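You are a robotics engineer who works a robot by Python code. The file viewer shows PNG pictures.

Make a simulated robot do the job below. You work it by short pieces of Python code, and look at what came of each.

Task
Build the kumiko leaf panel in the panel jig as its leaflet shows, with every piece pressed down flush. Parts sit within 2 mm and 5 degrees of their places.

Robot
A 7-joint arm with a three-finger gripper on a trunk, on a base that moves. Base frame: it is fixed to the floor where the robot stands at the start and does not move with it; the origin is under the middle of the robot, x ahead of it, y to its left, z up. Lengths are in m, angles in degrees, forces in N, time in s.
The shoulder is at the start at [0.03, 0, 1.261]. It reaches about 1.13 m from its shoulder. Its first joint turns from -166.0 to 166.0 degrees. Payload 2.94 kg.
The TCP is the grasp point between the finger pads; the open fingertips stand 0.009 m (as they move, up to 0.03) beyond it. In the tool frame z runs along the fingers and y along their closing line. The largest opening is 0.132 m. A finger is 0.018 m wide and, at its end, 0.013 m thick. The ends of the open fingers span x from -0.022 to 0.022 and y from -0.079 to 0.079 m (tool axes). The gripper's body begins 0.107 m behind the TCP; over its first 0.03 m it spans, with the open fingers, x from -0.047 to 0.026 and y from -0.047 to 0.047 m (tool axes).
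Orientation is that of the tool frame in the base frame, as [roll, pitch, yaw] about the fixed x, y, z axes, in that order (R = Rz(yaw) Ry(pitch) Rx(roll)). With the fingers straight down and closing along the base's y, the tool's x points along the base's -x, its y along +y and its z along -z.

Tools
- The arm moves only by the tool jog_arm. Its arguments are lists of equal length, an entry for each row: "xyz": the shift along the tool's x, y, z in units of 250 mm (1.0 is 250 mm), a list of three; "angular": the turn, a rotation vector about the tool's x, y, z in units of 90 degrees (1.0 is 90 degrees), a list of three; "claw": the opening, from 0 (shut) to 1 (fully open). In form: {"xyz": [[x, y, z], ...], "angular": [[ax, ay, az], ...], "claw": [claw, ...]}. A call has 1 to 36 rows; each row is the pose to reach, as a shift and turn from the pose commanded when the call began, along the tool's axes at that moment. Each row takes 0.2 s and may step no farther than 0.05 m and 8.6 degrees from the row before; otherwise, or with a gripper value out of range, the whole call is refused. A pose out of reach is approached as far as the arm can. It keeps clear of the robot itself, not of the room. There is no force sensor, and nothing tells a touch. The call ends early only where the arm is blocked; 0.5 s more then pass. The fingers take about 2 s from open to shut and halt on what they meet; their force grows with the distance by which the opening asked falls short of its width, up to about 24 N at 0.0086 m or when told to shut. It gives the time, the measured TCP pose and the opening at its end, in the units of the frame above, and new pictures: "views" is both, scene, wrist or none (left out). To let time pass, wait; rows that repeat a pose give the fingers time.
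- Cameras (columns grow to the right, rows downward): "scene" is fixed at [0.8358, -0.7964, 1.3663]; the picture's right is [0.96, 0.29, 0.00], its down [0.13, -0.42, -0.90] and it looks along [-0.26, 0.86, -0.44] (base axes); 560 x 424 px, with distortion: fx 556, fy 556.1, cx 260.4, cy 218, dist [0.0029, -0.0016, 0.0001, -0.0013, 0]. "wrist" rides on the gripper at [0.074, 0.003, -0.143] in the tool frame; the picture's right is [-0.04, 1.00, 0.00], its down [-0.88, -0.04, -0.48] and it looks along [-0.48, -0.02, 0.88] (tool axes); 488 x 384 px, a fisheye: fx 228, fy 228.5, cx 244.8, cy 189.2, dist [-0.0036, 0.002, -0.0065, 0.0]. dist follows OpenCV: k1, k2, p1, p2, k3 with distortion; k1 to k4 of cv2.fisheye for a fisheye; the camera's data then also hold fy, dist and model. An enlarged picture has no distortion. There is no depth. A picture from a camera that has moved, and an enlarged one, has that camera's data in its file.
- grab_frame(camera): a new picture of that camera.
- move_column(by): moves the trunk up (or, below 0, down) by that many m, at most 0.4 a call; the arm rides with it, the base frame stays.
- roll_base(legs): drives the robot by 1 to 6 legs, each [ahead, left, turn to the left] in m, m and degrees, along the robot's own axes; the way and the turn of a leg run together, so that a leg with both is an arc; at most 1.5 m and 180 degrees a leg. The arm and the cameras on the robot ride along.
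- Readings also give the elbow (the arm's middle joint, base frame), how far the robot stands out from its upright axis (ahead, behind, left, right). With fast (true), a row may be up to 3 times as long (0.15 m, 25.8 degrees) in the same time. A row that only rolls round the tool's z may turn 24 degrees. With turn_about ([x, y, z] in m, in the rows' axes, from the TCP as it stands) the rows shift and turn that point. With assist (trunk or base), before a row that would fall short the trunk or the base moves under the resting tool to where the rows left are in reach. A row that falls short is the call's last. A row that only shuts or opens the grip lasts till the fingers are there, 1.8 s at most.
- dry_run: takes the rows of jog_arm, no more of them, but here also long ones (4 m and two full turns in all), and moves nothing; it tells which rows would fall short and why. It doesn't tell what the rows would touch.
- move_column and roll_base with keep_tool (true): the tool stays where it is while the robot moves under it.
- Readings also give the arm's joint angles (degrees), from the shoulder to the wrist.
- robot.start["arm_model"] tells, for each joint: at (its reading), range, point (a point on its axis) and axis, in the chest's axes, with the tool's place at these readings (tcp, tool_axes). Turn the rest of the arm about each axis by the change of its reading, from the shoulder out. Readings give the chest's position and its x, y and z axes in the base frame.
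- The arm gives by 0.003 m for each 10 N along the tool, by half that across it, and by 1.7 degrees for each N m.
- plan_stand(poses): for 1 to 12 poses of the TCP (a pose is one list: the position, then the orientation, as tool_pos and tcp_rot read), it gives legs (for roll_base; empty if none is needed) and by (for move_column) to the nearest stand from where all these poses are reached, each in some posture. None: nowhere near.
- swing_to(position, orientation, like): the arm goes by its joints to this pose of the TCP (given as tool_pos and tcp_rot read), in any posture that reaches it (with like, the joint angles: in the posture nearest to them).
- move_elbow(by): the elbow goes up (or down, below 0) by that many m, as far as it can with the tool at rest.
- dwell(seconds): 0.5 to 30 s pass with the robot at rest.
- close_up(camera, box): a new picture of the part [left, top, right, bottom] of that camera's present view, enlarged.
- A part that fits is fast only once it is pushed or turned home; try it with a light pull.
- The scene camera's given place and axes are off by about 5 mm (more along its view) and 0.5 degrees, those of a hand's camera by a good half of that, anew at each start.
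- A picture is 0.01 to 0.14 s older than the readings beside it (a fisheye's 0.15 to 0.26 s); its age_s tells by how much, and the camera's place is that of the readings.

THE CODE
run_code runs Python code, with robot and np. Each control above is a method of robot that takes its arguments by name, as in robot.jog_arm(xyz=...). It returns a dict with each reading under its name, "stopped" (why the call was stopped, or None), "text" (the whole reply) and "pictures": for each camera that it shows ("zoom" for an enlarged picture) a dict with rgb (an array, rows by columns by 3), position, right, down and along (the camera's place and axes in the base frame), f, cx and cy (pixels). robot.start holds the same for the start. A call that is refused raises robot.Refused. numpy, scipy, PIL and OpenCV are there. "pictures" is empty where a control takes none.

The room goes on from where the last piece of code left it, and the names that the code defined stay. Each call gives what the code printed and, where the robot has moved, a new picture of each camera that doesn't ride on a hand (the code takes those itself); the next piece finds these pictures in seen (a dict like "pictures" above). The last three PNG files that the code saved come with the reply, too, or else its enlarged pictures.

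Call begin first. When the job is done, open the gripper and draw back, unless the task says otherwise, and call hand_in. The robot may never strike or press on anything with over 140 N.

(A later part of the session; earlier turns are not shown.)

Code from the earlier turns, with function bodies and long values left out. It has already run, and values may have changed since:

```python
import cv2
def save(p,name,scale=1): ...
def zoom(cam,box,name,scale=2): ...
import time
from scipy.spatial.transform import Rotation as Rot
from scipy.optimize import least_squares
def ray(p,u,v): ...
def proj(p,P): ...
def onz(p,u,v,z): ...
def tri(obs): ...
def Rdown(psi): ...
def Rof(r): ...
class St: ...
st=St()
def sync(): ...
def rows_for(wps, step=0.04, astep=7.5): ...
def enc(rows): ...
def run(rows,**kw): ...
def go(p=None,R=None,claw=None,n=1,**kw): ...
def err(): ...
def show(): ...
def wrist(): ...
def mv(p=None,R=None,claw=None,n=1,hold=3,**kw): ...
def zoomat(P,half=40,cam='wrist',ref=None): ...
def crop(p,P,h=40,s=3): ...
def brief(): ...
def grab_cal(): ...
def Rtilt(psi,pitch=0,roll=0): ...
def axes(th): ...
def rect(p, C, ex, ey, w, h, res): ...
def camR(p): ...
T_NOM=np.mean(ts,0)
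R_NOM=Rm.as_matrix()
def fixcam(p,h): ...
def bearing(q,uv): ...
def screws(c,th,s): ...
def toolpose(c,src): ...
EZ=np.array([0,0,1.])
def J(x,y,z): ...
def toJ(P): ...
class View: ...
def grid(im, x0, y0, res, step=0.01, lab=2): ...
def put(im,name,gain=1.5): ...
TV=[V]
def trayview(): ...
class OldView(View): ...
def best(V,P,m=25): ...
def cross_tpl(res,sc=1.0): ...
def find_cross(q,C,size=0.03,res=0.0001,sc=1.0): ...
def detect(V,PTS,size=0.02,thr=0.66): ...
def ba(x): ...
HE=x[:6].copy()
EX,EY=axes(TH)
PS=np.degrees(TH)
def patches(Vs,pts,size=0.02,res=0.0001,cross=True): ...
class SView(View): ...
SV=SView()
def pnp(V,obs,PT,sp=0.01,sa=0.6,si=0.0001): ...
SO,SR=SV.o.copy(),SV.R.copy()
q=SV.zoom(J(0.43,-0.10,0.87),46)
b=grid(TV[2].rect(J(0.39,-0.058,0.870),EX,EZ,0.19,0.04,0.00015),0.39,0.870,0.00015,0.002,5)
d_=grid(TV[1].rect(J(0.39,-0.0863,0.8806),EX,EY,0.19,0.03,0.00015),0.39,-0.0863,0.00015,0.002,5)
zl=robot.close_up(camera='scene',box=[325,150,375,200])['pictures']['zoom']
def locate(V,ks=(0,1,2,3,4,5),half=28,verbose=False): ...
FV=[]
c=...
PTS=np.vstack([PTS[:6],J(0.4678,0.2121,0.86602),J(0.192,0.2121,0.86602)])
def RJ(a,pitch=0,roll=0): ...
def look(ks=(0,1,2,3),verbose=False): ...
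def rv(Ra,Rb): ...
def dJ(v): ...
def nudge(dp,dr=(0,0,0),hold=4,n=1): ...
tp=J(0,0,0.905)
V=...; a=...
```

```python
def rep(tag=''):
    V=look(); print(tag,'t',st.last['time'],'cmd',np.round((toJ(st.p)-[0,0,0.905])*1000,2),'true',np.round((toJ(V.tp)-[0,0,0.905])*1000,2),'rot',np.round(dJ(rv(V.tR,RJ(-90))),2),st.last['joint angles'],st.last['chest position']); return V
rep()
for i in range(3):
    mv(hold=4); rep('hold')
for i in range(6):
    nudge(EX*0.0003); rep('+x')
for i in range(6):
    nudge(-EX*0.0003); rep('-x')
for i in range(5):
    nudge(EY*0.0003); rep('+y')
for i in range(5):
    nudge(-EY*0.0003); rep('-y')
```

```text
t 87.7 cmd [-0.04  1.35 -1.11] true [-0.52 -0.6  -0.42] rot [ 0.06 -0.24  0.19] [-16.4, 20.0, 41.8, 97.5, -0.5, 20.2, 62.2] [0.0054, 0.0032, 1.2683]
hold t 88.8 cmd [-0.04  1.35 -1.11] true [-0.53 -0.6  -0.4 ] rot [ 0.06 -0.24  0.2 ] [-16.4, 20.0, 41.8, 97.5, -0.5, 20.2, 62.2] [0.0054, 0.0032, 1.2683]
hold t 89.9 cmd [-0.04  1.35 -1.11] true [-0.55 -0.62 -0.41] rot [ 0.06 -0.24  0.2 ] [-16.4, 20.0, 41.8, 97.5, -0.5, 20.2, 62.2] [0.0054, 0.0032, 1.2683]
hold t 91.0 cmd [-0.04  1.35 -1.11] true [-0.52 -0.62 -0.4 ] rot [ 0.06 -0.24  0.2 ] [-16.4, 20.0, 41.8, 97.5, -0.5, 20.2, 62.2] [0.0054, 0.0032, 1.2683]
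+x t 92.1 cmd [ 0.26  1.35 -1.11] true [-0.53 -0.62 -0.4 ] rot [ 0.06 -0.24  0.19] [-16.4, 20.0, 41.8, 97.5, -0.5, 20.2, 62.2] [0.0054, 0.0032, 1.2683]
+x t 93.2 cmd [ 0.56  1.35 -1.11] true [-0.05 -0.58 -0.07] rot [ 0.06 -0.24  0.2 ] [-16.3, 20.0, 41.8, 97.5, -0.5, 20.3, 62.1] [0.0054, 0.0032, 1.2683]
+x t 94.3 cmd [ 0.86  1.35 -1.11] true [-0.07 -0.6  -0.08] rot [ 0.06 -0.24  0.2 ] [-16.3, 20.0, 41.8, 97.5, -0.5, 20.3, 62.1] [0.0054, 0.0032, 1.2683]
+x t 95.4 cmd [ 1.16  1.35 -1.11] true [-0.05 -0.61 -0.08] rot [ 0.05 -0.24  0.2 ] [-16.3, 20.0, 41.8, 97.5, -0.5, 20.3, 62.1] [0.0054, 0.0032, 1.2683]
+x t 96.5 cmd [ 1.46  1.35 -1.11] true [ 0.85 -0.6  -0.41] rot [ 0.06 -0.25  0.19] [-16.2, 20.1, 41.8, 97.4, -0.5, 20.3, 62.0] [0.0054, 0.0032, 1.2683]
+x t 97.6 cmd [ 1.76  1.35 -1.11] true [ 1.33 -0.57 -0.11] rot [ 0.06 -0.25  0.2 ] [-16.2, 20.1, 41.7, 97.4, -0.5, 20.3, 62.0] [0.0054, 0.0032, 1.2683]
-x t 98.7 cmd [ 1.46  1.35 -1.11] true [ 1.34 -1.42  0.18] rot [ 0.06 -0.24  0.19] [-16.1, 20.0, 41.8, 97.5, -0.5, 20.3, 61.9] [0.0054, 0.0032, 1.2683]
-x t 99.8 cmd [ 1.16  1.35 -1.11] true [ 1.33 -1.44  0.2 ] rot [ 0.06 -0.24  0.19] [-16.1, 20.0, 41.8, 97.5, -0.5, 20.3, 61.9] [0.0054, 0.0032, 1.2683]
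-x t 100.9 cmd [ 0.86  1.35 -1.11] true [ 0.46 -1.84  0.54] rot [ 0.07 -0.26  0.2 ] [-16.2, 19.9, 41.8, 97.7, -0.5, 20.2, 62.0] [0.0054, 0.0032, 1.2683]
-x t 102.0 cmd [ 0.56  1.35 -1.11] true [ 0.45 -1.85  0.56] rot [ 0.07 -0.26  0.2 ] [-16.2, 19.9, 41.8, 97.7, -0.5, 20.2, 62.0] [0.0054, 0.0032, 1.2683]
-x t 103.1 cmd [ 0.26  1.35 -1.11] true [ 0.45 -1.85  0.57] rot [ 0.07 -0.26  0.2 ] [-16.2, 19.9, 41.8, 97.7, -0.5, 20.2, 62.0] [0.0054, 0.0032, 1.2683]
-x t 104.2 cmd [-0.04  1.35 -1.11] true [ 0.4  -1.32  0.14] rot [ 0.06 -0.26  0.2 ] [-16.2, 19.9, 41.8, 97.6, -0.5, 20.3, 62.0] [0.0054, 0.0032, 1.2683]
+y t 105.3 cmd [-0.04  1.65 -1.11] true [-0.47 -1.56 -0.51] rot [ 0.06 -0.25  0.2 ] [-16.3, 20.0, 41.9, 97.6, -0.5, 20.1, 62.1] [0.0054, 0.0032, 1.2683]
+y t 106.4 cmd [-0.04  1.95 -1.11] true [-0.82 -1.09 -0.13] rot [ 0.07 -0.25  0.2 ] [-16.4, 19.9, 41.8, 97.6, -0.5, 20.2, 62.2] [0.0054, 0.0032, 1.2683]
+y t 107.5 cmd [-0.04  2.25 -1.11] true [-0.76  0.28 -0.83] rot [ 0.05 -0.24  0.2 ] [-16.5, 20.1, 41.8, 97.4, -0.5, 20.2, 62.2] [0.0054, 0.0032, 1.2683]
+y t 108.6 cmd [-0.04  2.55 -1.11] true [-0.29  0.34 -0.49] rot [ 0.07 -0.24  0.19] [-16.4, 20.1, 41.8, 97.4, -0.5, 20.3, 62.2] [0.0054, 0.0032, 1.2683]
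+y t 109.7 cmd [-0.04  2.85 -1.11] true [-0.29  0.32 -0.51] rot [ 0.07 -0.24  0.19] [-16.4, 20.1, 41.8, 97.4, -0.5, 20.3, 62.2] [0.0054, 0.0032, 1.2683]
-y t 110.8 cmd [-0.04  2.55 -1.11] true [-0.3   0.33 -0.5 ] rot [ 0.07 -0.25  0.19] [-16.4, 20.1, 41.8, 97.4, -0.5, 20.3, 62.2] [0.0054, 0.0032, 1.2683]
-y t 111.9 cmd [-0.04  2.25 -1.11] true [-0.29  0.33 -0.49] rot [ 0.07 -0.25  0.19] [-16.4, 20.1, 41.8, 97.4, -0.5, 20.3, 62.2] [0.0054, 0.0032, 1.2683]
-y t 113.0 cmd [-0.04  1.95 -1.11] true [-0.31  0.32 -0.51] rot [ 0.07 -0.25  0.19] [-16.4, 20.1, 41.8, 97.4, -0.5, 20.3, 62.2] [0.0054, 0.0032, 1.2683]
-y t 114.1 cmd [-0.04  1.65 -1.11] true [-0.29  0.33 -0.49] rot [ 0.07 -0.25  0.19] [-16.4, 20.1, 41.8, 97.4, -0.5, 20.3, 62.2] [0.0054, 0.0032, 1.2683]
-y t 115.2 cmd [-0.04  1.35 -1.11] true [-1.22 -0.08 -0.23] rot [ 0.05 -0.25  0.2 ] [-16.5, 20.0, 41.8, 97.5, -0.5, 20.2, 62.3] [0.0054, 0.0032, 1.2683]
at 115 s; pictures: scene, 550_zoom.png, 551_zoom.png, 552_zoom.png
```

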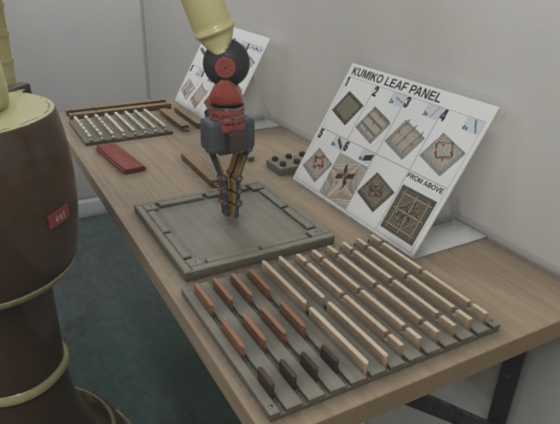

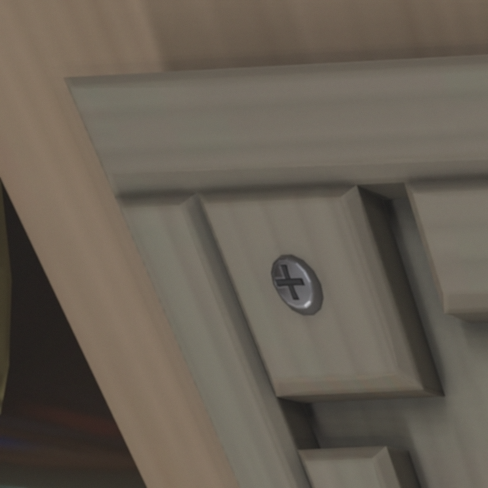

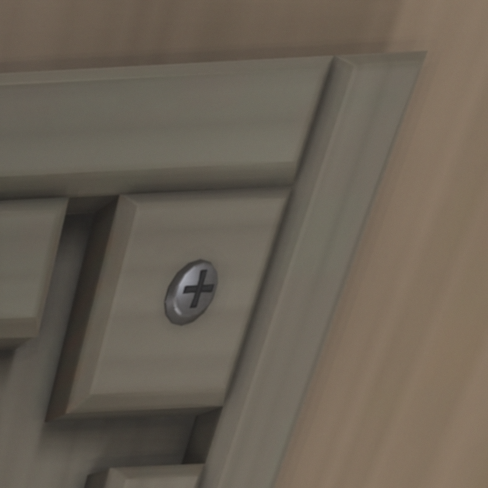

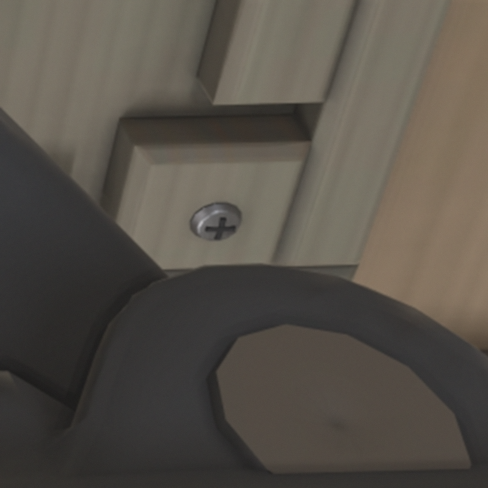

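```python
rng=np.random.default_rng(0); DATA=[]; t0=time.time()
base=st.p.copy()
for i in range(40):
    d=rng.uniform(-1,1,3)*0.002; prev=st.p.copy()
    mv(base+d,hold=3); V=look()
    DATA.append(np.r_[(st.p-base)*1000,(V.tp-base)*1000,rv(V.tR,st.R),(st.p-prev)*1000,(np.array(st.last['tool_pos'])-base)*1000])
DATA=np.array(DATA); E=DATA[:,3:6]-DATA[:,:3]
print(time.time()-t0); print(E.mean(0),E.std(0),DATA[:,6:9].mean(0),DATA[:,6:9].std(0)); print('reading-true',(DATA[:,12:15]-DATA[:,3:6]).mean(0),(DATA[:,12:15]-DATA[:,3:6]).std(0))
print(np.c_[DATA[:,:3],DATA[:,3:6]-E.mean(0),E-E.mean(0),DATA[:,6:9]].round(2))
print(np.linalg.lstsq(np.sign(DATA[:,9:12]),E-E.mean(0),rcond=None)[0])
save(V.ref,'a.png')
```

```text
258.80405497550964
[-1.9335 -0.9491  0.75  ] [0.6024 0.6741 0.4784] [-0.2048 -0.2766  0.3532] [0.0115 0.0147 0.0149]
reading-true [-0.1201  0.4984 -0.1571] [0.6566 0.521  0.5781]
[[ 0.55 -0.92 -1.84  1.23 -0.28 -2.23  0.68  0.64 -0.4  -0.19 -0.29  0.34]
 [-1.93  1.25  1.65 -1.32  2.12  2.16  0.61  0.86  0.51 -0.22 -0.28  0.37]
 [ 0.43  0.92  0.17  1.36  2.31  0.52  0.94  1.4   0.34 -0.21 -0.27  0.35]
 [ 1.74  1.26 -1.99  1.54  2.64 -2.23 -0.2   1.38 -0.24 -0.22 -0.25  0.35]
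 [ 1.43 -1.87  0.92  0.77 -0.79  0.46 -0.66  1.08 -0.46 -0.19 -0.26  0.33]
 [-1.3   1.45  0.17 -0.7   1.85  0.81  0.59  0.4   0.64 -0.22 -0.28  0.37]
 [-0.8  -0.31 -1.89 -0.71 -0.1  -1.13  0.09  0.21  0.75 -0.19 -0.3   0.34]
 [-1.5   0.68  0.59 -0.78  0.48  1.16  0.72 -0.2   0.57 -0.21 -0.26  0.36]
 [ 0.46 -0.47  1.99  0.47 -0.62  2.06  0.01 -0.15  0.07 -0.19 -0.28  0.34]
 [ 1.92  0.74  0.6   2.86  1.63  0.3   0.94  0.89 -0.3  -0.21 -0.28  0.36]
 [ 0.75 -0.44 -1.46  1.48  0.49 -1.7   0.73  0.94 -0.24 -0.21 -0.27  0.35]
 [ 0.89  0.1  -0.76  0.62  0.7  -0.67 -0.27  0.6   0.09 -0.22 -0.28  0.37]
 [-0.06  1.56  1.74  0.59  2.01  1.98  0.65  0.46  0.24 -0.21 -0.28  0.37]
 [-0.57  0.29 -0.71  0.61  0.24 -0.69  1.18 -0.04  0.02 -0.2  -0.28  0.33]
 [ 0.38 -0.65 -0.43  1.1  -1.08 -0.28  0.73 -0.43  0.15 -0.18 -0.3   0.34]
 [ 1.56 -1.09  0.49  1.51 -1.19  0.01 -0.06 -0.1  -0.48 -0.2  -0.28  0.35]
 [-1.66  1.33  1.15 -0.94  0.74  0.29  0.72 -0.59 -0.85 -0.2  -0.28  0.35]
 [-1.04  1.51 -1.77 -1.29  2.14 -2.17 -0.25  0.64 -0.4  -0.22 -0.29  0.37]
 [-0.66 -1.4  -0.2  -0.3  -1.01 -0.73  0.36  0.38 -0.54 -0.19 -0.27  0.33]
 [ 1.19 -1.08 -1.79  1.67 -0.76 -2.73  0.48  0.32 -0.94 -0.2  -0.26  0.34]
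 [-0.38 -1.21 -1.64  0.37 -2.03 -2.02  0.75 -0.82 -0.38 -0.19 -0.29  0.35]
 [ 0.32 -0.81  0.69  0.26 -1.36  0.36 -0.06 -0.55 -0.33 -0.21 -0.29  0.36]
 [-1.2   1.77 -0.54 -1.47  1.66 -0.59 -0.27 -0.1  -0.05 -0.23 -0.28  0.39]
 [-1.58  0.52  1.71 -1.96  0.38  1.43 -0.38 -0.13 -0.27 -0.19 -0.28  0.35]
 [-0.24  1.82 -0.   -0.51  1.72 -0.54 -0.27 -0.1  -0.54 -0.22 -0.24  0.36]
 [-0.3   0.48  1.98 -1.08  0.12  1.57 -0.78 -0.36 -0.41 -0.21 -0.26  0.35]
 [ 1.8  -0.16  1.03  0.7  -0.    1.19 -1.1   0.16  0.16 -0.2  -0.27  0.35]
 [-0.01  0.12  1.14 -0.94 -0.51  0.81 -0.93 -0.62 -0.33 -0.2  -0.27  0.35]
 [-0.34  0.94  0.84 -0.71  0.87  0.42 -0.37 -0.07 -0.43 -0.22 -0.25  0.35]
 [ 1.73 -1.54  0.92  1.38 -1.79  0.83 -0.35 -0.25 -0.09 -0.19 -0.26  0.33]
 [ 1.71  1.87 -1.94  1.65  2.05 -1.   -0.06  0.18  0.95 -0.22 -0.29  0.39]
 [ 1.45  1.92  1.83  0.83  1.02  1.81 -0.63 -0.91 -0.02 -0.19 -0.3   0.36]
 [-1.4   1.89  1.56 -1.87  0.92  2.09 -0.46 -0.97  0.53 -0.21 -0.28  0.36]
 [ 1.29 -0.08 -1.07  1.29 -0.83 -0.62  0.   -0.75  0.45 -0.21 -0.26  0.34]
 [ 1.21  1.69 -0.94  0.81  1.01 -1.33 -0.39 -0.69 -0.4  -0.21 -0.28  0.37]
 [ 0.16 -0.23  1.72 -0.56 -1.23  2.09 -0.72 -1.    0.36 -0.2  -0.28  0.34]
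 [-1.84  0.93  0.46 -2.95  1.09  1.08 -1.11  0.16  0.62 -0.21 -0.3   0.37]
 [-1.89  0.88 -1.94 -2.19  1.33 -1.23 -0.3   0.45  0.71 -0.19 -0.29  0.36]
 [ 1.03  0.05  1.72  1.03 -1.01  2.64 -0.   -1.06  0.93 -0.19 -0.27  0.33]
 [-1.74  1.37 -1.73 -2.29  0.13 -1.73 -0.55 -1.23  0.   -0.21 -0.31  0.37]]
[[ 0.0766  0.1501 -0.093 ]
 [-0.02    0.0498 -0.089 ]
 [-0.0289 -0.2048 -0.1   ]]
at 151 s; pictures: scene, a.png
```

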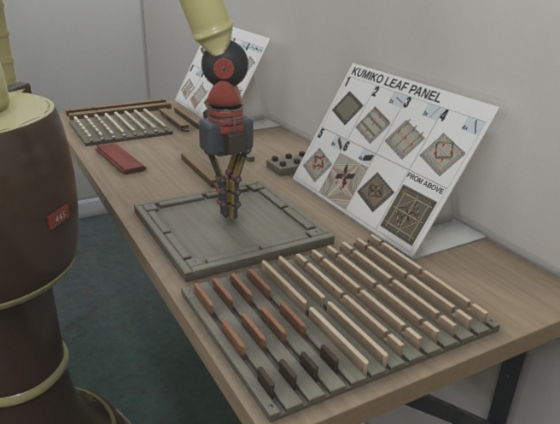

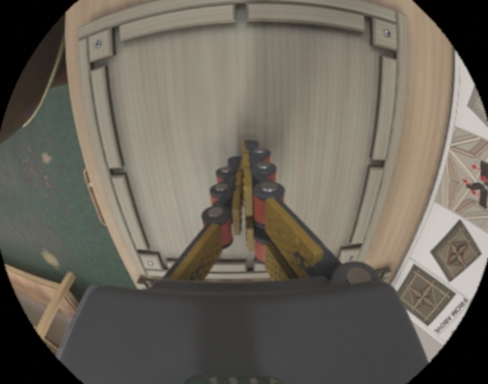

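```python
def col(by):
    r=robot.move_column(by=float(by)); st.last=r; st.p=st.p+np.array([0,0,by])
    if r['stopped']: print('STOPPED',r['text'])
    return r
rep('start')
col(0.02); rep('up20')
st.last=robot.dwell(seconds=0.5); rep('dwell')
col(-0.01); rep('dn10')
col(-0.005); rep('dn5')
col(-0.002); rep('dn2')
col(-0.001); rep('dn1')
mv(hold=3); rep('hold')
go(claw=0.06); rep('claw')
print(st.last['text']); save(V.ref,'a.png')
```

```text
start t 151.4 cmd [-2.24  1.07 -2.84] true [-2.42 -2.23 -2.09] rot [ 0.08 -0.26  0.21] [-16.5, 19.9, 42.1, 97.7, -0.5, 19.9, 62.3] [0.0054, 0.0032, 1.2683]
up20 t 152.4 cmd [-2.24  1.07 17.16] true [-2.16 -1.73 16.72] rot [ 0.03 -0.23  0.19] [-16.4, 20.0, 41.8, 97.8, -0.5, 19.9, 62.2] [0.0062, 0.0024, 1.2861]
dwell t 152.9 cmd [-2.24  1.07 17.16] true [-1.79 -2.19 18.01] rot [ 0.05 -0.24  0.18] [-16.4, 20.0, 41.8, 97.8, -0.5, 19.9, 62.2] [0.0061, 0.0023, 1.2862]
dn10 t 153.8 cmd [-2.24  1.07  7.16] true [-1.66 -1.72  7.58] rot [ 0.03 -0.2   0.2 ] [-16.4, 20.1, 41.9, 97.7, -0.4, 19.9, 62.2] [0.0058, 0.0029, 1.2788]
dn5 t 154.7 cmd [-2.24  1.07  2.16] true [-1.58 -2.38  2.95] rot [ 0.09 -0.25  0.19] [-16.5, 20.2, 42.1, 97.6, -0.5, 19.7, 62.3] [0.0065, 0.0021, 1.2734]
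dn2 t 155.4 cmd [-2.24  1.07  0.16] true [-2.06 -2.81  0.66] rot [ 0.03 -0.2   0.19] [-16.4, 20.2, 42.1, 97.6, -0.4, 19.7, 62.1] [0.0054, 0.0028, 1.2725]
dn1 t 156.1 cmd [-2.24  1.07 -0.84] true [-2.02 -2.21 -0.39] rot [ 0.05 -0.24  0.2 ] [-16.4, 20.2, 42.1, 97.5, -0.5, 19.7, 62.2] [0.0072, 0.0034, 1.2704]
hold t 157.0 cmd [-2.24  1.07 -0.84] true [-1.91 -1.97 -0.13] rot [ 0.06 -0.24  0.19] [-16.4, 20.3, 42.1, 97.5, -0.5, 19.7, 62.3] [0.0071, 0.0034, 1.2704]
claw t 157.9 cmd [-2.24  1.07 -0.84] true [-2.36 -2.23 -0.45] rot [-0.03 -0.25  0.19] [-16.5, 20.3, 42.1, 97.5, -0.7, 19.7, 62.4] [0.0071, 0.0035, 1.2704]
time: 157.9
tool_pos: [0.4924, 0.1374, 0.9049]
tcp_rot: [-180.0, 0.3, 134.7]
gripper_width: 0.008
joint angles: [-16.5, 20.3, 42.1, 97.5, -0.7, 19.7, 62.4]
elbow: [0.3165, 0.0823, 1.5477]
joints allow a turn about the tool's z of: [110.0, -230.0]
trunk travel left (down, up): [-0.334, 0.206]
robot x, y, heading: [-0.0012, -0.0001, -0.0]
stands out: [0.551, 0.291, 0.278, 0.27]
chest position: [0.0071, 0.0035, 1.2704]
chest axes: [[1.0, 0.0, -0.0044], [0.0, 1.0, -0.0021], [0.0044, 0.0021, 1.0]]
at 158 s; pictures: scene, a.png
```

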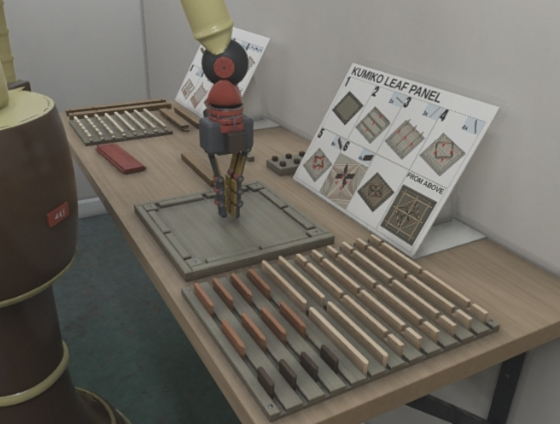

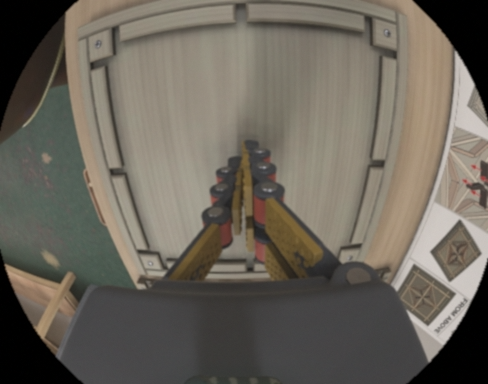

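```python
P0=st.p.copy(); u,v=proj(SV.ref,P0+np.array([0,0,0.02]))[0]; bx=[int(u-46),int(v-35),int(u+46),int(v+35)]
def sshot(): return SV.fix(robot.close_up(camera='scene',box=bx)['pictures']['zoom'])
q0=sshot(); V0=look(); u0,v0=proj(q0,V0.tp+V0.tR@np.array([0,0,-0.015]))[0].astype(int)
g=lambda q: cv2.GaussianBlur(q['rgb'].astype(np.float32).mean(2),(0,0),1.0)
T=g(q0)[v0-70:v0+70,u0-40:u0+40]
def track(q):
    S=cv2.matchTemplate(g(q),T,cv2.TM_CCOEFF_NORMED); j,i=np.unravel_index(S.argmax(),S.shape)
    return np.array([i+0.5*(S[j,i-1]-S[j,i+1])/(S[j,i-1]-2*S[j,i]+S[j,i+1])-(u0-40), j+0.5*(S[j-1,i]-S[j+1,i])/(S[j-1,i]-2*S[j,i]+S[j+1,i])-(v0-70)])
mm=np.linalg.norm(V0.tp-SO)/q0['f']*1000
for i in range(10):
    nudge(SR[:,0]*0.0003); V=look(); q=sshot()
    print('cmd',np.round((proj(q0,V0.tp+st.p-P0)-proj(q0,V0.tp))[0]*mm,2),'wrist',np.round((proj(q0,V.tp)-proj(q0,V0.tp))[0]*mm,2),'scene',np.round(track(q)*mm,2))
save(q,'a.png')
```

```text
cmd [0.3 0. ] wrist [ 0.25 -0.15] scene [ 0.27 -0.07]
cmd [0.6 0. ] wrist [ 1.43 -0.27] scene [ 1.48 -0.2 ]
cmd [0.9 0. ] wrist [ 1.43 -0.26] scene [ 1.48 -0.18]
cmd [1.2 0. ] wrist [ 1.44 -0.26] scene [ 1.49 -0.18]
cmd [1.5 0. ] wrist [ 1.43 -0.26] scene [ 1.49 -0.18]
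cmd [1.8 0. ] wrist [ 1.75 -0.82] scene [ 1.86 -0.74]
cmd [2.1 0. ] wrist [ 3.03 -0.51] scene [ 3.04 -0.51]
cmd [2.41 0.  ] wrist [ 3.06 -0.49] scene [ 3.15 -0.37]
cmd [2.71 0.  ] wrist [ 3.06 -0.49] scene [ 3.14 -0.37]
cmd [3.01 0.  ] wrist [ 3.05 -0.49] scene [ 3.13 -0.36]
at 169 s; pictures: scene, a.png
```

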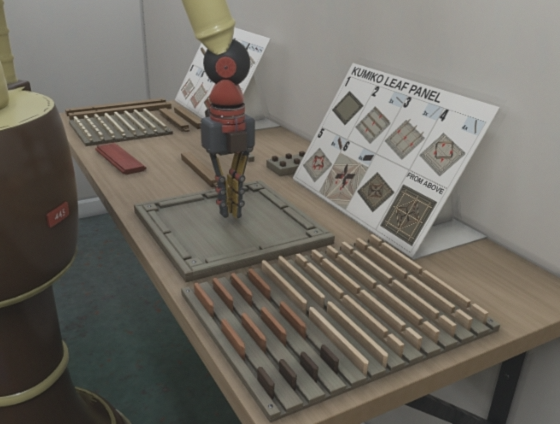

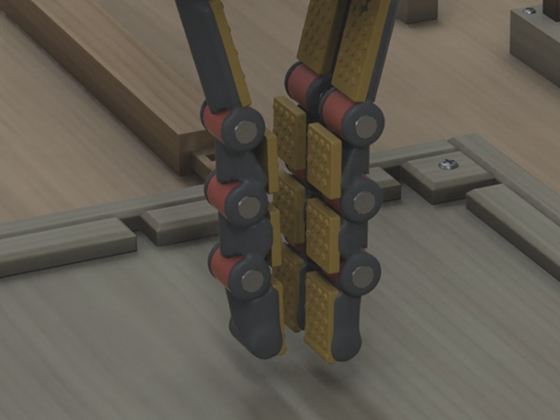

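```python
nudge(-EZ*0.011); V=rep('')
for i in range(8):
    nudge(-EZ*0.0012); V=rep('dn')
print(st.last['gripper_width'])
nudge(EZ*0.02); rep('up'); save(V.ref,'a.png')
```

```text
t 170.0 cmd [ -0.84   3.73 -11.8 ] true [ -1.26  -0.37 -10.31] rot [-0.05 -0.25  0.2 ] [-16.5, 21.6, 42.4, 96.5, -0.7, 19.1, 62.4] [0.0071, 0.0035, 1.2704]
dn t 171.1 cmd [ -0.84   3.73 -13.  ] true [ -1.52   0.31 -12.3 ] rot [-0.05 -0.24  0.21] [-16.5, 21.8, 42.5, 96.4, -0.7, 18.9, 62.5] [0.0071, 0.0034, 1.2704]
dn t 172.2 cmd [ -0.84   3.73 -14.2 ] true [ -1.01   0.26 -12.98] rot [-0.04 -0.23  0.2 ] [-16.5, 21.9, 42.5, 96.3, -0.7, 18.9, 62.4] [0.0072, 0.0035, 1.2704]
dn t 173.3 cmd [ -0.84   3.73 -15.4 ] true [ -0.88   0.79 -14.62] rot [-0.04 -0.24  0.2 ] [-16.5, 22.1, 42.6, 96.1, -0.7, 18.8, 62.5] [0.0072, 0.0035, 1.2704]
dn t 174.4 cmd [ -0.84   3.73 -16.6 ] true [ -0.98   1.28 -15.04] rot [-0.04 -0.21  0.21] [-16.6, 22.3, 42.5, 95.9, -0.6, 18.9, 62.5] [0.0068, 0.003, 1.2704]
dn t 175.5 cmd [ -0.84   3.73 -17.8 ] true [ -0.99   1.39 -15.04] rot [-0.03 -0.22  0.21] [-16.6, 22.3, 42.5, 95.9, -0.6, 18.9, 62.5] [0.0068, 0.0031, 1.2704]
dn t 176.6 cmd [ -0.84   3.73 -19.  ] true [ -1.01   1.41 -15.09] rot [-0.   -0.25  0.21] [-16.6, 22.3, 42.5, 95.9, -0.7, 18.8, 62.6] [0.0055, 0.0017, 1.2718]
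dn t 177.7 cmd [ -0.84   3.73 -20.2 ] true [ -0.94   1.48 -15.15] rot [-0.07 -0.09  0.23] [-16.5, 22.6, 42.4, 95.6, -0.2, 19.2, 62.0] [0.0045, 0.0028, 1.2712]
dn t 178.8 cmd [ -0.84   3.73 -21.4 ] true [ -0.92   1.53 -15.15] rot [-0.08 -0.07  0.24] [-16.4, 22.6, 42.4, 95.6, -0.2, 19.2, 61.9] [0.0045, 0.0028, 1.2711]
0.0076
up t 179.9 cmd [-0.84  3.73 -1.4 ] true [-0.28  0.44 -0.23] rot [-0.03 -0.24  0.2 ] [-16.4, 20.5, 42.0, 97.1, -0.6, 20.0, 62.3] [0.0068, 0.0026, 1.2718]
at 180 s; pictures: scene, a.png
```

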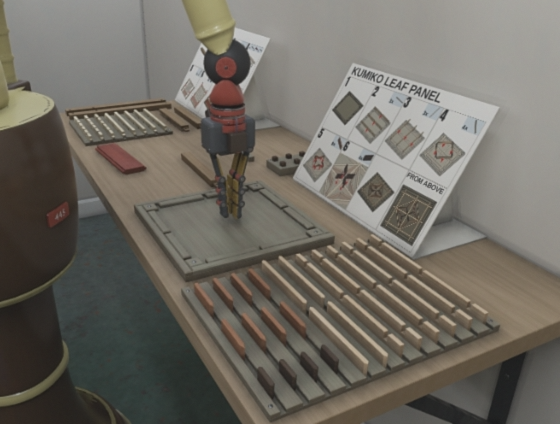

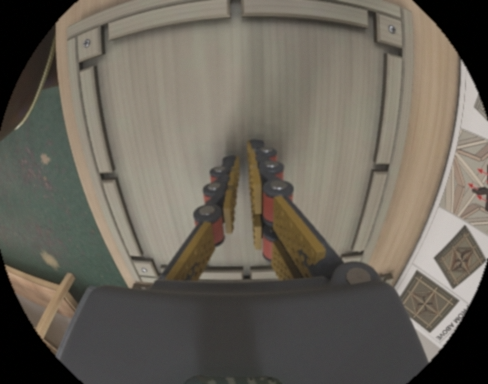

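```python
TIP=0.0265; ZTRAY=0.8806; ZFLOOR=0.8635; HP=0.0236; ZPANEL=ZFLOOR+HP; HT=0.0035
def segs(kind):
    h=HT
    if kind=='bar_up':
        S=[];xs=[-0.136,-0.1105,-0.1015,-0.0045,0.0045,0.1015,0.1105,0.136]
        for a,b in zip(xs[::2],xs[1::2]): S+=[((a,-h),(b,-h)),((b,-h),(b,h)),((b,h),(a,h)),((a,h),(a,-h))]
        return S
    if kind=='bar_dn': P=[(-0.136,-h),(0.136,-h),(0.136,h),(-0.136,h)]
    if kind=='diag': L=0.06985; P=[(-L,0),(-L+h,-h),(L-h,-h),(L,0),(L-h,h),(-L+h,h)]
    if kind=='key': L=0.0195; P=[(-L,0),(-L+h,-h),(L-h,-h),(L,0),(L-h,h),(-L+h,h)]
    if kind=='red': L=0.0358; P=[(-L,0),(-L+0.00145,-h),(L-0.00845,-h),(L,0),(L-0.00845,h),(-L+0.00145,h)]
    return list(zip(P,P[1:]+P[:1]))
HL=dict(bar_up=0.136,bar_dn=0.136,diag=0.06985,key=0.0195,red=0.0358)
def chunks(S,cl=0.008,trim=0.0008):
    out=[]
    for a,b in S:
        a=np.array(a);b=np.array(b);L=np.linalg.norm(b-a);t=(b-a)/L;nrm=np.array([t[1],-t[0]]); tr=min(trim,L*0.2)
        n=max(1,int(round((L-2*tr)/cl))); l=(L-2*tr)/n
        for i in range(n): out.append((a+t*(tr+l*(i+0.5)),t,nrm,l))
    return out
def covered(V,P):
    return np.array([best(V,p,6) is not None for p in P])
def edge_meas(V,C,R,ch,rng_=0.0015,res=0.00005,pol=0):
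    ns=int(round(rng_/res))+8; s=np.arange(-ns,ns+1)*res; nt=12; G=[]
    for c,t,n,l in ch:
        xy=c[None,None]+np.linspace(-l/2,l/2,nt)[:,None,None]*t+s[None,:,None]*n
        G.append(C+xy[...,:1]*R[:,0]+xy[...,1:]*R[:,1])
    G=np.array(G); out=[]
    for g in G:
        q=best(V,g[nt//2,ns],10)
        if q is None: out.append((0,0)); continue
        uv=proj(q,g.reshape(-1,3)).reshape(nt,len(s),2).astype(np.float32)
        im=cv2.remap(q['rgb'].astype(np.float32),uv[...,0],uv[...,1],cv2.INTER_CUBIC,borderMode=cv2.BORDER_REPLICATE).mean(0)
        d=np.gradient(gaussian_filter1d(im,2.0,axis=0),axis=0)
        m=np.linalg.norm(d,axis=1)
        if pol: m=m*(np.sign(d.sum(1))==-pol)
        w=m*np.exp(-0.5*(s/(rng_*1.0))**2); w[:8]=0; w[-8:]=0; i=w.argmax()
        while 1<i<len(s)-2 and m[i+1]>m[i]: i+=1
        while 1<i<len(s)-2 and m[i-1]>m[i]: i-=1
        lo,hi=i,i
        while lo>0 and m[lo-1]>0.6*m[i] and i-lo<8: lo-=1
        while hi<len(s)-1 and m[hi+1]>0.6*m[i] and hi-i<8: hi+=1
        ww=m[lo:hi+1]-0.6*m[i]+1e-9
        out.append(((s[lo:hi+1]*ww).sum()/ww.sum(),m[i]))
    return np.array(out)
from scipy.ndimage import gaussian_filter1d
def occl(V,P,w=0.007,m=0.0005):
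    # is the sight line to P cut by the fingers or the body?
    o=V.tR.T@(V.o-V.tp); p=V.tR.T@(P-V.tp); t=np.linspace(0.3,0.995,60)[:,None]; Q=o+(p-o)*t
    g=w/2+np.clip(-Q[:,2]-0.0,0,0.05)*0.02-m; inz=(Q[:,2]<TIP+0.002)&(Q[:,2]>-0.11)
    a=inz&(abs(Q[:,0])<0.0235)&(Q[:,1]>g)&(Q[:,1]<w/2+0.02); b=inz&(abs(Q[:,0])<0.0105)&(Q[:,1]<-g)&(Q[:,1]>-w/2-0.02)
    u,v=proj(V.ref,P)[0]
    return a.any() or b.any() or v>274 or v<2
def fit_top(V,kind,C,R,rng_=0.002,w=None,pol=None,zoom=True,iters=3,S=None,half=34,yawprior=3.0):
    C=np.array(C,float);R=R.copy(); S=segs(kind) if S is None else S; ch=chunks(S)
    pol=(0 if kind in('key','red') else 1) if pol is None else pol
    if not isinstance(V,SView):
        w=V.r['gripper_width'] if w is None else w
        ch=[c for c in ch if not any(occl(V,C+R[:,:2]@(c[0]+k*c[1]*c[3]/2),w) for k in(-1,1))]
    if zoom:
        for c in ch:
            P=C+R[:,:2]@c[0]; q=best(V,P,45)
            if q is None: 
                q=best(V,P,10); u,v=proj(V.ref,P)[0]
                if q is None or v>14: V.zoom(P,half if not isinstance(V,SView) else 46)
    for it in range(iters):
        M=edge_meas(V,C,R,ch,rng_ if it==0 else max(0.0006,rng_/2**it),pol=pol); ok=M[:,1]>0.8
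        A=np.array([[n[0],n[1],(c[0]*n[1]-c[1]*n[0]),abs(n[1])>0.99] for c,t,n,l in ch],float)[ok]; y=M[ok,0]
        wt=np.array([np.sqrt(min(c[3],0.006)/0.006) for c in ch])[ok]
        f=lambda x: np.r_[(A@x-y)*wt/0.00008,x[0]/0.01,x[1]/0.01,x[2]/np.radians(yawprior),x[3]/0.0001]
        s=least_squares(f,np.zeros(4),loss='soft_l1',x_scale=[1e-4,1e-4,1e-3,1e-4]); s=least_squares(f,s.x,loss='cauchy',x_scale=[1e-4,1e-4,1e-3,1e-4])
        C=C+R[:,:2]@s.x[:2]; R=R@Rot.from_rotvec([0,0,s.x[2]]).as_matrix()
    r=(A@s.x-y)*1000; isx=abs(A[:,0])>0.3
    info=dict(n=int(ok.sum()),inl=int((abs(r)<0.15).sum()),rx=np.round(r[isx],2).tolist(),dw=round(s.x[3]*1000,2))
    return C,R,info
def draw(V,kind,C,R,res=0.00015,margin=0.012,extra=(),gain=1.5,xr=None):
    xr=xr or (-HL[kind]-margin,HL[kind]+margin); cx=(xr[0]+xr[1])/2
    im=np.clip(V.rect(C+R[:,0]*cx,R[:,0],R[:,1],xr[1]-xr[0],2*margin+0.007,res)*gain,0,255).astype(np.uint8); H,W=im.shape[:2]
    def px(xy): return ((xy[0]-cx)/res+(W-1)/2,-xy[1]/res+(H-1)/2)
    for a,b in segs(kind):
        a=np.array(a);b=np.array(b);n=max(2,int(np.linalg.norm(b-a)/res/6))
        for t in np.linspace(0,1,n):
            u,v=px(a+(b-a)*t); u,v=int(round(u)),int(round(v))
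            if 0<=u<W and 0<=v<H: im[v,u]=[0,0,255]
    return im
def RP(a): return np.stack([np.cos(np.radians(a))*EX+np.sin(np.radians(a))*EY,-np.sin(np.radians(a))*EX+np.cos(np.radians(a))*EY,EZ],1)
def ang(R): return np.degrees(np.arctan2(R[:,0]@EY,R[:,0]@EX))
ROWY=[-0.1499+0.0318*i for i in range(12)]
TRAY={}
for i in range(6): TRAY['B%d'%i]=('bar_up',0.330,ROWY[6+i])
for i in range(4):
    TRAY['D%d'%i]=('diag',(0.2548,0.4052)[i%2],ROWY[4+i//2]); TRAY['K%d'%i]=('key',0.4345,ROWY[i])
for i in range(8): TRAY['R%d'%i]=('red',(0.2355,0.340)[i%2],ROWY[i//2])
TP={}
for k,(kind,x_,y_) in TRAY.items():
    out=[]
    for V in (TV[0],TV[3],TV[4]):
        try:
            C,R,info=fit_top(V,kind,J(x_,y_,ZTRAY),RP(0),zoom=False,w=0.13); out.append(np.r_[toJ(C)[:2]*1000,ang(R),info['inl']/info['n'],info['dw']].round(2).tolist())
        except Exception as e: out.append(None)
    print(k,out)
for y_ in (ROWY[10],ROWY[11]):
    print(robot.dry_run(**enc([(J(0.33,y_,0.96),RJ(-90),0.14),(J(0.33,y_,0.895),RJ(-90),0.14)]))['text'])
```

```text
B0 [[329.68, 41.09, 0.02, 0.9, 0.01], [330.94, 40.68, -0.07, 0.96, 0.0], [329.75, 41.05, -0.04, 0.93, -0.02]]
B1 [[330.13, 73.13, 0.02, 0.88, -0.02], [330.98, 72.73, -0.07, 0.94, 0.01], [329.77, 73.06, -0.05, 0.94, -0.02]]
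B2 [[329.57, 105.17, 0.04, 0.92, -0.01], [330.93, 104.84, -0.11, 0.91, 0.0], [329.73, 105.1, -0.06, 0.94, 0.0]]
B3 [[329.67, 137.13, 0.02, 0.92, -0.01], [330.2, 136.92, -0.12, 0.91, -0.0], [329.67, 137.14, 0.01, 0.95, 0.02]]
B4 [[330.08, 169.14, 0.02, 0.9, -0.01], [330.12, 169.04, -0.08, 0.91, -0.01], [329.69, 169.19, 0.01, 0.89, 0.03]]
B5 [[330.06, 201.12, 0.02, 0.87, -0.01], [330.14, 201.16, -0.05, 0.92, -0.0], [329.78, 201.23, 0.04, 0.87, 0.04]]
D0 [[254.88, -23.01, -0.02, 1.0, -0.02], [255.17, -23.25, -0.06, 0.94, -0.08], [254.84, -23.03, -0.03, 0.97, -0.03]]
K0 [[434.67, -151.01, 0.05, 0.67, -0.16], None, [433.43, -151.14, -0.18, 0.67, -0.19]]
D1 [[404.7, -22.99, 0.02, 0.92, -0.0], [405.09, -23.46, -0.1, 0.92, -0.11], [404.91, -23.08, -0.01, 0.92, -0.03]]
K1 [[433.57, -119.11, -0.46, 0.83, -0.17], None, [434.72, -119.19, 0.06, 0.75, -0.12]]
D2 [[254.89, 8.95, -0.04, 1.0, -0.04], [255.37, 8.7, -0.12, 0.89, -0.13], [254.78, 8.85, -0.05, 0.97, -0.03]]
K2 [[434.35, -87.55, 0.03, 0.75, -0.63], [434.82, -87.53, 0.35, 0.83, -0.13], [434.91, -87.02, 0.24, 0.75, -0.04]]
D3 [[404.71, 9.0, 0.07, 0.92, -0.03], [405.22, 8.55, -0.1, 0.92, -0.13], [404.8, 8.8, -0.04, 0.91, -0.09]]
K3 [[434.97, -55.2, -0.72, 0.75, 0.52], [433.8, -55.5, -0.15, 0.75, -0.17], [434.81, -54.92, 0.24, 0.75, -0.15]]
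R0 [[234.87, -150.87, 0.07, 0.9, -0.12], [234.78, -151.1, -0.13, 0.8, -0.08], [234.98, -150.9, 0.14, 0.9, -0.15]]
R1 [[340.16, -150.89, 0.04, 0.9, -0.1], [340.32, -151.32, -0.07, 0.8, -0.06], [340.22, -150.99, 0.16, 0.85, -0.16]]
R2 [[234.99, -118.87, 0.2, 0.9, -0.16], [234.78, -119.18, -0.0, 0.9, -0.1], [235.03, -119.02, 0.19, 0.9, -0.16]]
R3 [[340.05, -118.9, 0.26, 0.8, -0.19], [340.4, -119.3, -0.07, 0.75, -0.1], [340.18, -118.96, 0.27, 0.85, -0.19]]
R4 [[235.02, -86.96, 0.19, 0.9, -0.16], [235.41, -87.18, 0.01, 0.8, -0.12], [235.0, -87.02, 0.06, 0.95, -0.05]]
R5 [[340.07, -86.93, 0.23, 0.9, -0.18], [340.5, -87.28, 0.02, 0.94, -0.12], [340.21, -86.98, 0.06, 0.9, -0.06]]
R6 [[235.13, -54.95, 0.1, 0.85, -0.03], [235.16, -55.18, 0.27, 0.85, -0.23], [234.9, -55.0, 0.16, 0.9, -0.11]]
R7 [[339.62, -54.98, 0.01, 0.9, -0.06], [340.48, -55.35, 0.06, 0.8, -0.18], [339.79, -55.05, 0.01, 0.9, -0.09]]
every row is in reach
every row is in reach
at 180 s; pictures: scene
```

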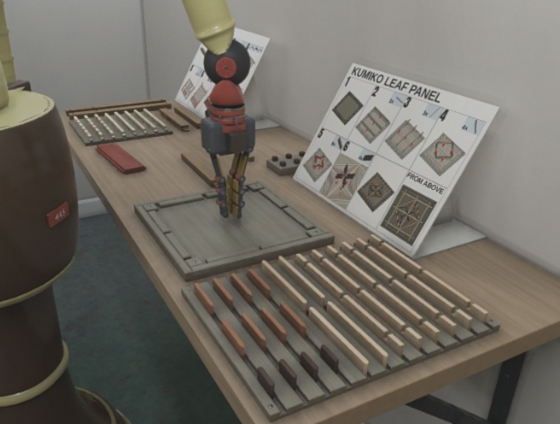

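```python
ROWY=[-0.151+0.032*i for i in range(12)]
for i in range(6): TRAY['B%d'%i]=('bar_up',0.330,ROWY[6+i])
for i in range(4):
    TRAY['D%d'%i]=('diag',(0.2549,0.4049)[i%2],ROWY[4+i//2]); TRAY['K%d'%i]=('key',0.4346,ROWY[i])
for i in range(8): TRAY['R%d'%i]=('red',(0.235,0.3401)[i%2],ROWY[i//2])
def visible(V,P):
    u,v=proj(V.ref,P)[0]
    return 12<u<476 and 6<v<272 and np.hypot(u-245,v-189)<235 and not occl(V,P,V.r['gripper_width'],0.001)
def look(ks=None,verbose=False,nmax=4):
    V=View()
    if ks is None:
        ks=[k for k in range(8) if visible(V,PTS[k])]; ks=sorted(ks,key=lambda k:np.linalg.norm(PTS[k]-V.o))[:nmax]
    V.res=0
    return locate(V,ks,half=24,verbose=verbose)
def curyaw(): return ang(st.R)
def turn_to(p,R,claw=None,hold=3):
    # turn about z the way joint 7 allows
    j7=st.last['joint angles'][6]; j1=st.last['joint angles'][0]
    da=(ang(R)-ang(st.R)+180)%360-180
    az0=np.degrees(np.arctan2(st.p[1],st.p[0])); az1=np.degrees(np.arctan2(p[1],p[0]))
    opts=[d for d in (da,da-360,da+360) if abs(j7-d+az1-az0)<169]
    da=min(opts,key=abs); n=int(abs(da)//100)+1; wps=[]
    for i in range(1,n): wps.append((st.p+(p-st.p)*i/n,Rot.from_euler('z',da*i/n,degrees=True).as_matrix()@st.R,claw))
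    rows=rows_for(wps+[(p,R,claw)]); rows+=[rows[-1]]*hold
    return run(rows)
def lift_to(z,claw=None,hold=0,step=0.02):
    return mv([st.p[0],st.p[1],z],None,claw,hold=hold,step=step)
OFF=np.array([0.0018,0.001,-0.0008])
lift_to(0.98,claw=0.14)
kind,x_,y_=TRAY['B5']
turn_to(J(x_,y_,0.98),RJ(-90)); mv(J(x_,y_,0.92)+OFF,hold=4); show()
V=look(verbose=True); print(toJ(V.tp),dJ(rv(V.tR,RJ(-90))))
C,R,info=fit_top(V,kind,J(x_,y_,ZTRAY),RP(0)); print(toJ(C),ang(R),info)
put(draw(V,kind,C,R,res=0.0002),'a.png',1); save(V.ref,'b.png',2)
```

```text
t 186.2 pos [0.8677, 0.0415, 0.919] rot [-179.9, 0.3, 134.7] w 0.018 err mm [-4.33 -1.11 -0.2 ] deg [-0.28 -0.14  0.18] J [-2.9, 71.6, 9.5, 34.6, -0.3, 63.8, 48.3]
screws [5, 6, 7] corr [1.18 0.58 0.54] [-0.01  0.   -0.  ] maxres 0.01
[0.328  0.2006 0.9195] [-0.1247 -0.2897  0.194 ]
[0.3303 0.201  0.8806] -0.01578962784334336 {'n': 68, 'inl': 64, 'rx': [-0.2, -0.61, -0.01, -0.63, 0.04, -0.38, -0.01, 0.03], 'dw': np.float64(-0.02)}
at 186 s; pictures: scene, a.png, b.png
```

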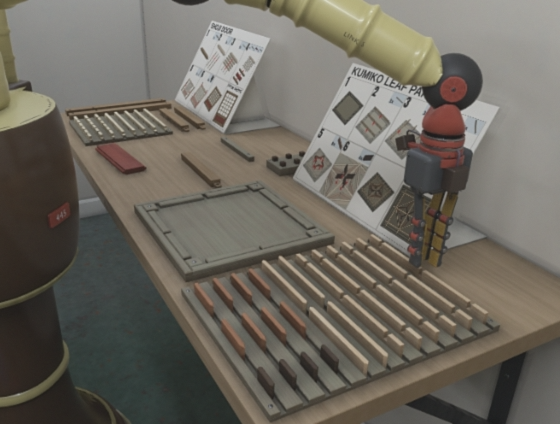

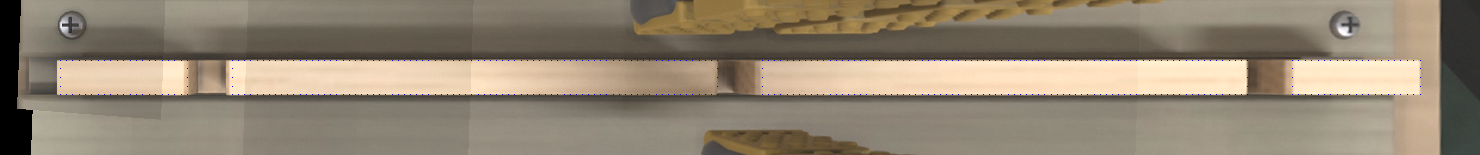

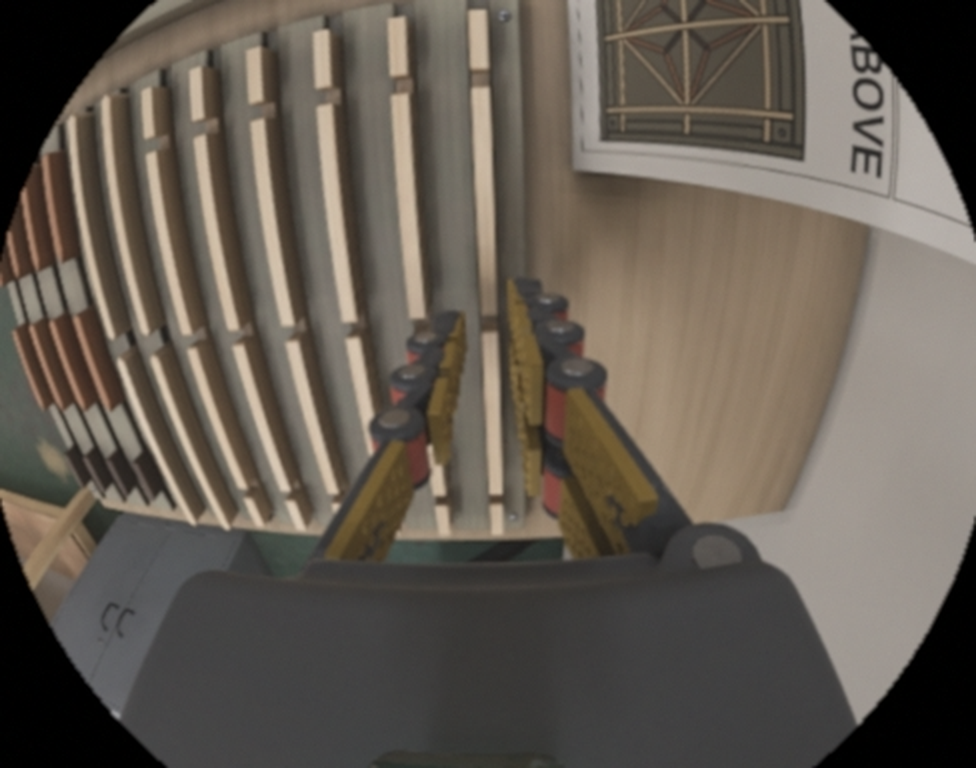

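```python
st.off=st.p-V.tp; st.roff=st.R@V.tR.T
def aim(p,R=None,hold=3,n=1,via=None,claw=None,step=0.04):
    Rc=st.R if R is None else st.roff@R
    wps=([(p+st.off+via,Rc,claw)] if via is not None else [])+[(p+st.off,Rc,claw,n)]
    rows=rows_for(wps,step=step); rows+=[rows[-1]]*hold
    return run(rows)
def learn(V,g=0.6,gr=0.7):
    st.off=st.off*(1-g)+g*(st.p-V.tp)
    d=Rot.from_matrix(st.R@V.tR.T@st.roff.T).as_rotvec(); st.roff=Rot.from_rotvec(d*gr).as_matrix()@st.roff
def servo(p,R,tol=(0.4,0.4,0.7),tola=(0.3,0.3,0.2),maxit=8,first=True,ax=None,quiet=False):
    ax=R if ax is None else ax
    rot=True
    for i in range(maxit):
        if i or first: aim(p,R if rot else None,via=EZ*0.002 if i else None)
        V=look(); e=ax.T@(V.tp-p)*1000; a=ax.T@rv(V.tR,R)
        learn(V,g=max(0.35,0.85/(i+1)**0.6),gr=0.7 if rot else 0.0)
        if not quiet: print('  servo',i,V.ok,np.round(e,2),np.round(a,2))
        rot=(np.abs(a)>tola).any()
        if not rot and (np.abs(e)<=tol).all(): break
    return V
def toolfor(Rp,flip=False):
    # tool x along the part's +x (or -x when flip), z down
    return Rp@(np.diag([-1.,1,-1]) if flip else np.diag([1.,-1,-1]))
H=St(); H.y0=-0.0003
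def grip(c=0.0):
    go(claw=c); mv(hold=2); return st.last['gripper_width']
def inhand(V,C,R): H.t=V.tR.T@(C-V.tp); H.R=V.tR.T@R
def held(V): return V.tp+V.tR@H.t, V.tR@H.R
def toolat(C,R): Rt=R@H.R.T; return C-Rt@H.t,Rt
Rt=toolfor(R,True); pt=C+Rt[:,1]*(-H.y0)+EZ*(TIP-0.012)
V=servo(pt+EZ*0.018,Rt,tol=(0.8,0.6,1),maxit=4)
aim(pt,step=0.01); V=look(); print(Rt.T@(V.tp-pt)*1000)
print('width',grip()); V=look(verbose=True)
C,R,info=fit_top(V,kind,C,R); inhand(V,C,R); print(toJ(C),ang(R),info); print(H.t*1000,np.degrees(Rot.from_matrix(H.R@np.diag([-1.,1,-1])).as_rotvec()))
put(draw(V,kind,C,R,res=0.0002),'a.png',1)
lift_to(st.p[2]+0.04,hold=3,step=0.01); show(); V=look(verbose=True)
C,R,info=fit_top(V,kind,*held(V)); print(V.tR.T@(C-V.tp)*1000,np.degrees(Rot.from_matrix(V.tR.T@R@np.diag([-1.,1,-1])).as_rotvec()),info)
put(draw(V,kind,C,R,res=0.0002),'b.png',1)
S=SView(); q=S.zoom(C,90); put(q['rgb'],'c.png')
```

```text
servo 0 2 [ 0.79 -0.58 -0.12] [-0.06  0.15  0.23]
  servo 1 2 [-2.22  1.42 -0.53] [ 0.12  0.23 -0.21]
  servo 2 2 [-1.25  0.89  0.45] [-0.2  -0.    0.31]
  servo 3 2 [-0.1   0.83 -0.4 ] [-0.12  0.05 -0.25]
[-0.6232 -1.0523 -0.7249]
width 0.007
screws [5] corr [ 0.42 -0.05 -0.15] [ 0.01 -0.    0.02] maxres 0.0
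[0.33   0.1996 0.8806] 0.3201274206636934 {'n': 42, 'inl': 40, 'rx': [-0.41, -0.45, 0.05, 0.04], 'dw': np.float64(-0.0)}
[ 0.6922 -0.1272 14.616 ] [ 0.0359 -0.0824 -0.0521]
t 195.7 pos [0.8727, 0.041, 0.9364] rot [180.0, -0.1, 134.8] w 0.007 err mm [-0.   -0.56  1.93] deg [0.03 0.07 0.27] J [-2.7, 71.5, 8.5, 34.1, 0.1, 65.6, 47.9]
screws [5, 7] corr [-0.4   0.8   0.27] [-0.    0.01 -0.07] maxres 0.01
[ 0.7295 -0.1223 14.616 ] [ 0.0358 -0.0825 -0.0162] {'n': 46, 'inl': 42, 'rx': [-0.45, -0.23, -0.41, 0.03, -0.19, 0.04], 'dw': np.float64(-0.03)}
at 196 s; pictures: scene, a.png, b.png, c.png
```

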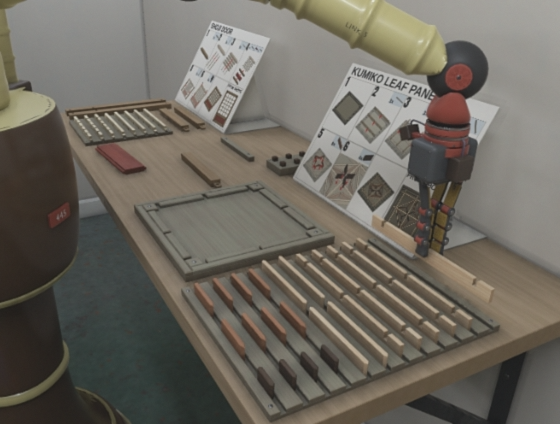

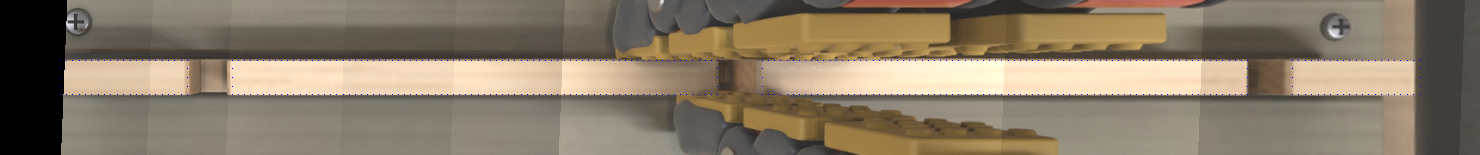

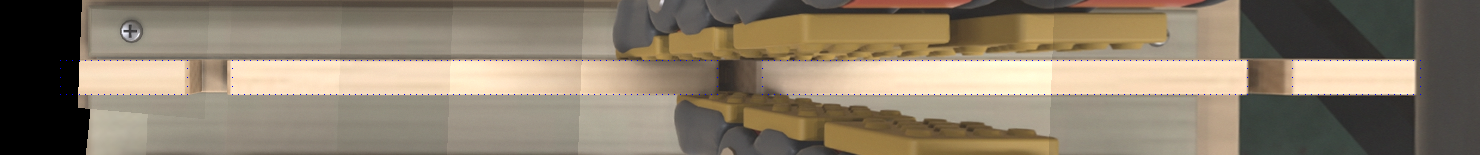

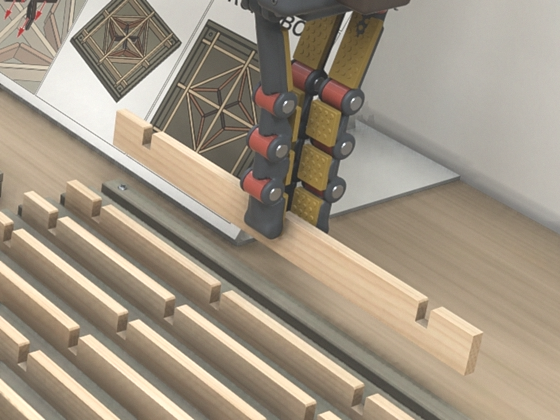

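```python
Pd=DATA[:,3:6]; ks=np.arange(-2.5,2.5001,0.04); best_=[]
ex_=np.exp(2j*np.pi*ks[:,None]*Pd[None,:,0]);ey_=np.exp(2j*np.pi*ks[:,None]*Pd[None,:,1]);ez_=np.exp(2j*np.pi*ks[ks>=-0.001][:,None]*Pd[None,:,2])
Sf=np.abs(np.einsum('an,bn,cn->abc',ex_,ey_,ez_,optimize=True))/len(Pd)
from scipy.ndimage import maximum_filter
idx=np.argwhere((Sf==maximum_filter(Sf,5))&(Sf>0.5)); kz=ks[ks>=-0.001]
for i in sorted(idx.tolist(),key=lambda i:-Sf[tuple(i)])[:12]:
    k=np.array([ks[i[0]],ks[i[1]],kz[i[2]]]); print(k.round(2),round(np.linalg.norm(k),2),Sf[tuple(i)].round(2))
inhand(V,C,R)
lift_to(0.96)
Ct=J(0,0.106,ZPANEL); Rt_=RP(0); pt,Rt=toolat(Ct,Rt_)
mv(J(0.2,0.106,0.96),hold=0); mv([pt[0],pt[1],0.96],hold=0)
V=servo(pt+EZ*0.014,Rt,tol=(0.5,0.5,1),tola=(0.4,0.4,0.35),maxit=4)
C,R,info=fit_top(V,kind,*held(V)); print(toJ(C)*1000,ang(R),info)
S=SView(); q=S.zoom(C,100); put(q['rgb'],'c.png'); save(V.ref,'b.png',2)
```

```text
[0.02 0.02 0.02] 0.03 0.97
[1.38 1.94 2.5 ] 3.45 0.59
[ 0.5  -2.42  1.06] 2.69 0.52
[-2.5  -2.46  2.38] 4.24 0.51
[-1.02 -0.22  0.94] 1.4 0.5
[-0.74  2.14  0.9 ] 2.44 0.5
[-1.02 -0.5   1.34] 1.76 0.5
  servo 0 2 [ 0.06 -2.59 -2.14] [ 0.    0.03 -0.23]
  servo 1 2 [-0.24  0.24  0.37] [ 0.01  0.01 -0.24]
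[  0.1941 106.2831 900.7276] 0.3171216259694685 {'n': 47, 'inl': 44, 'rx': [-0.48, -0.27, -0.36, 0.03, -0.13, 0.08], 'dw': np.float64(0.0)}
at 203 s; pictures: scene, c.png, b.png
```

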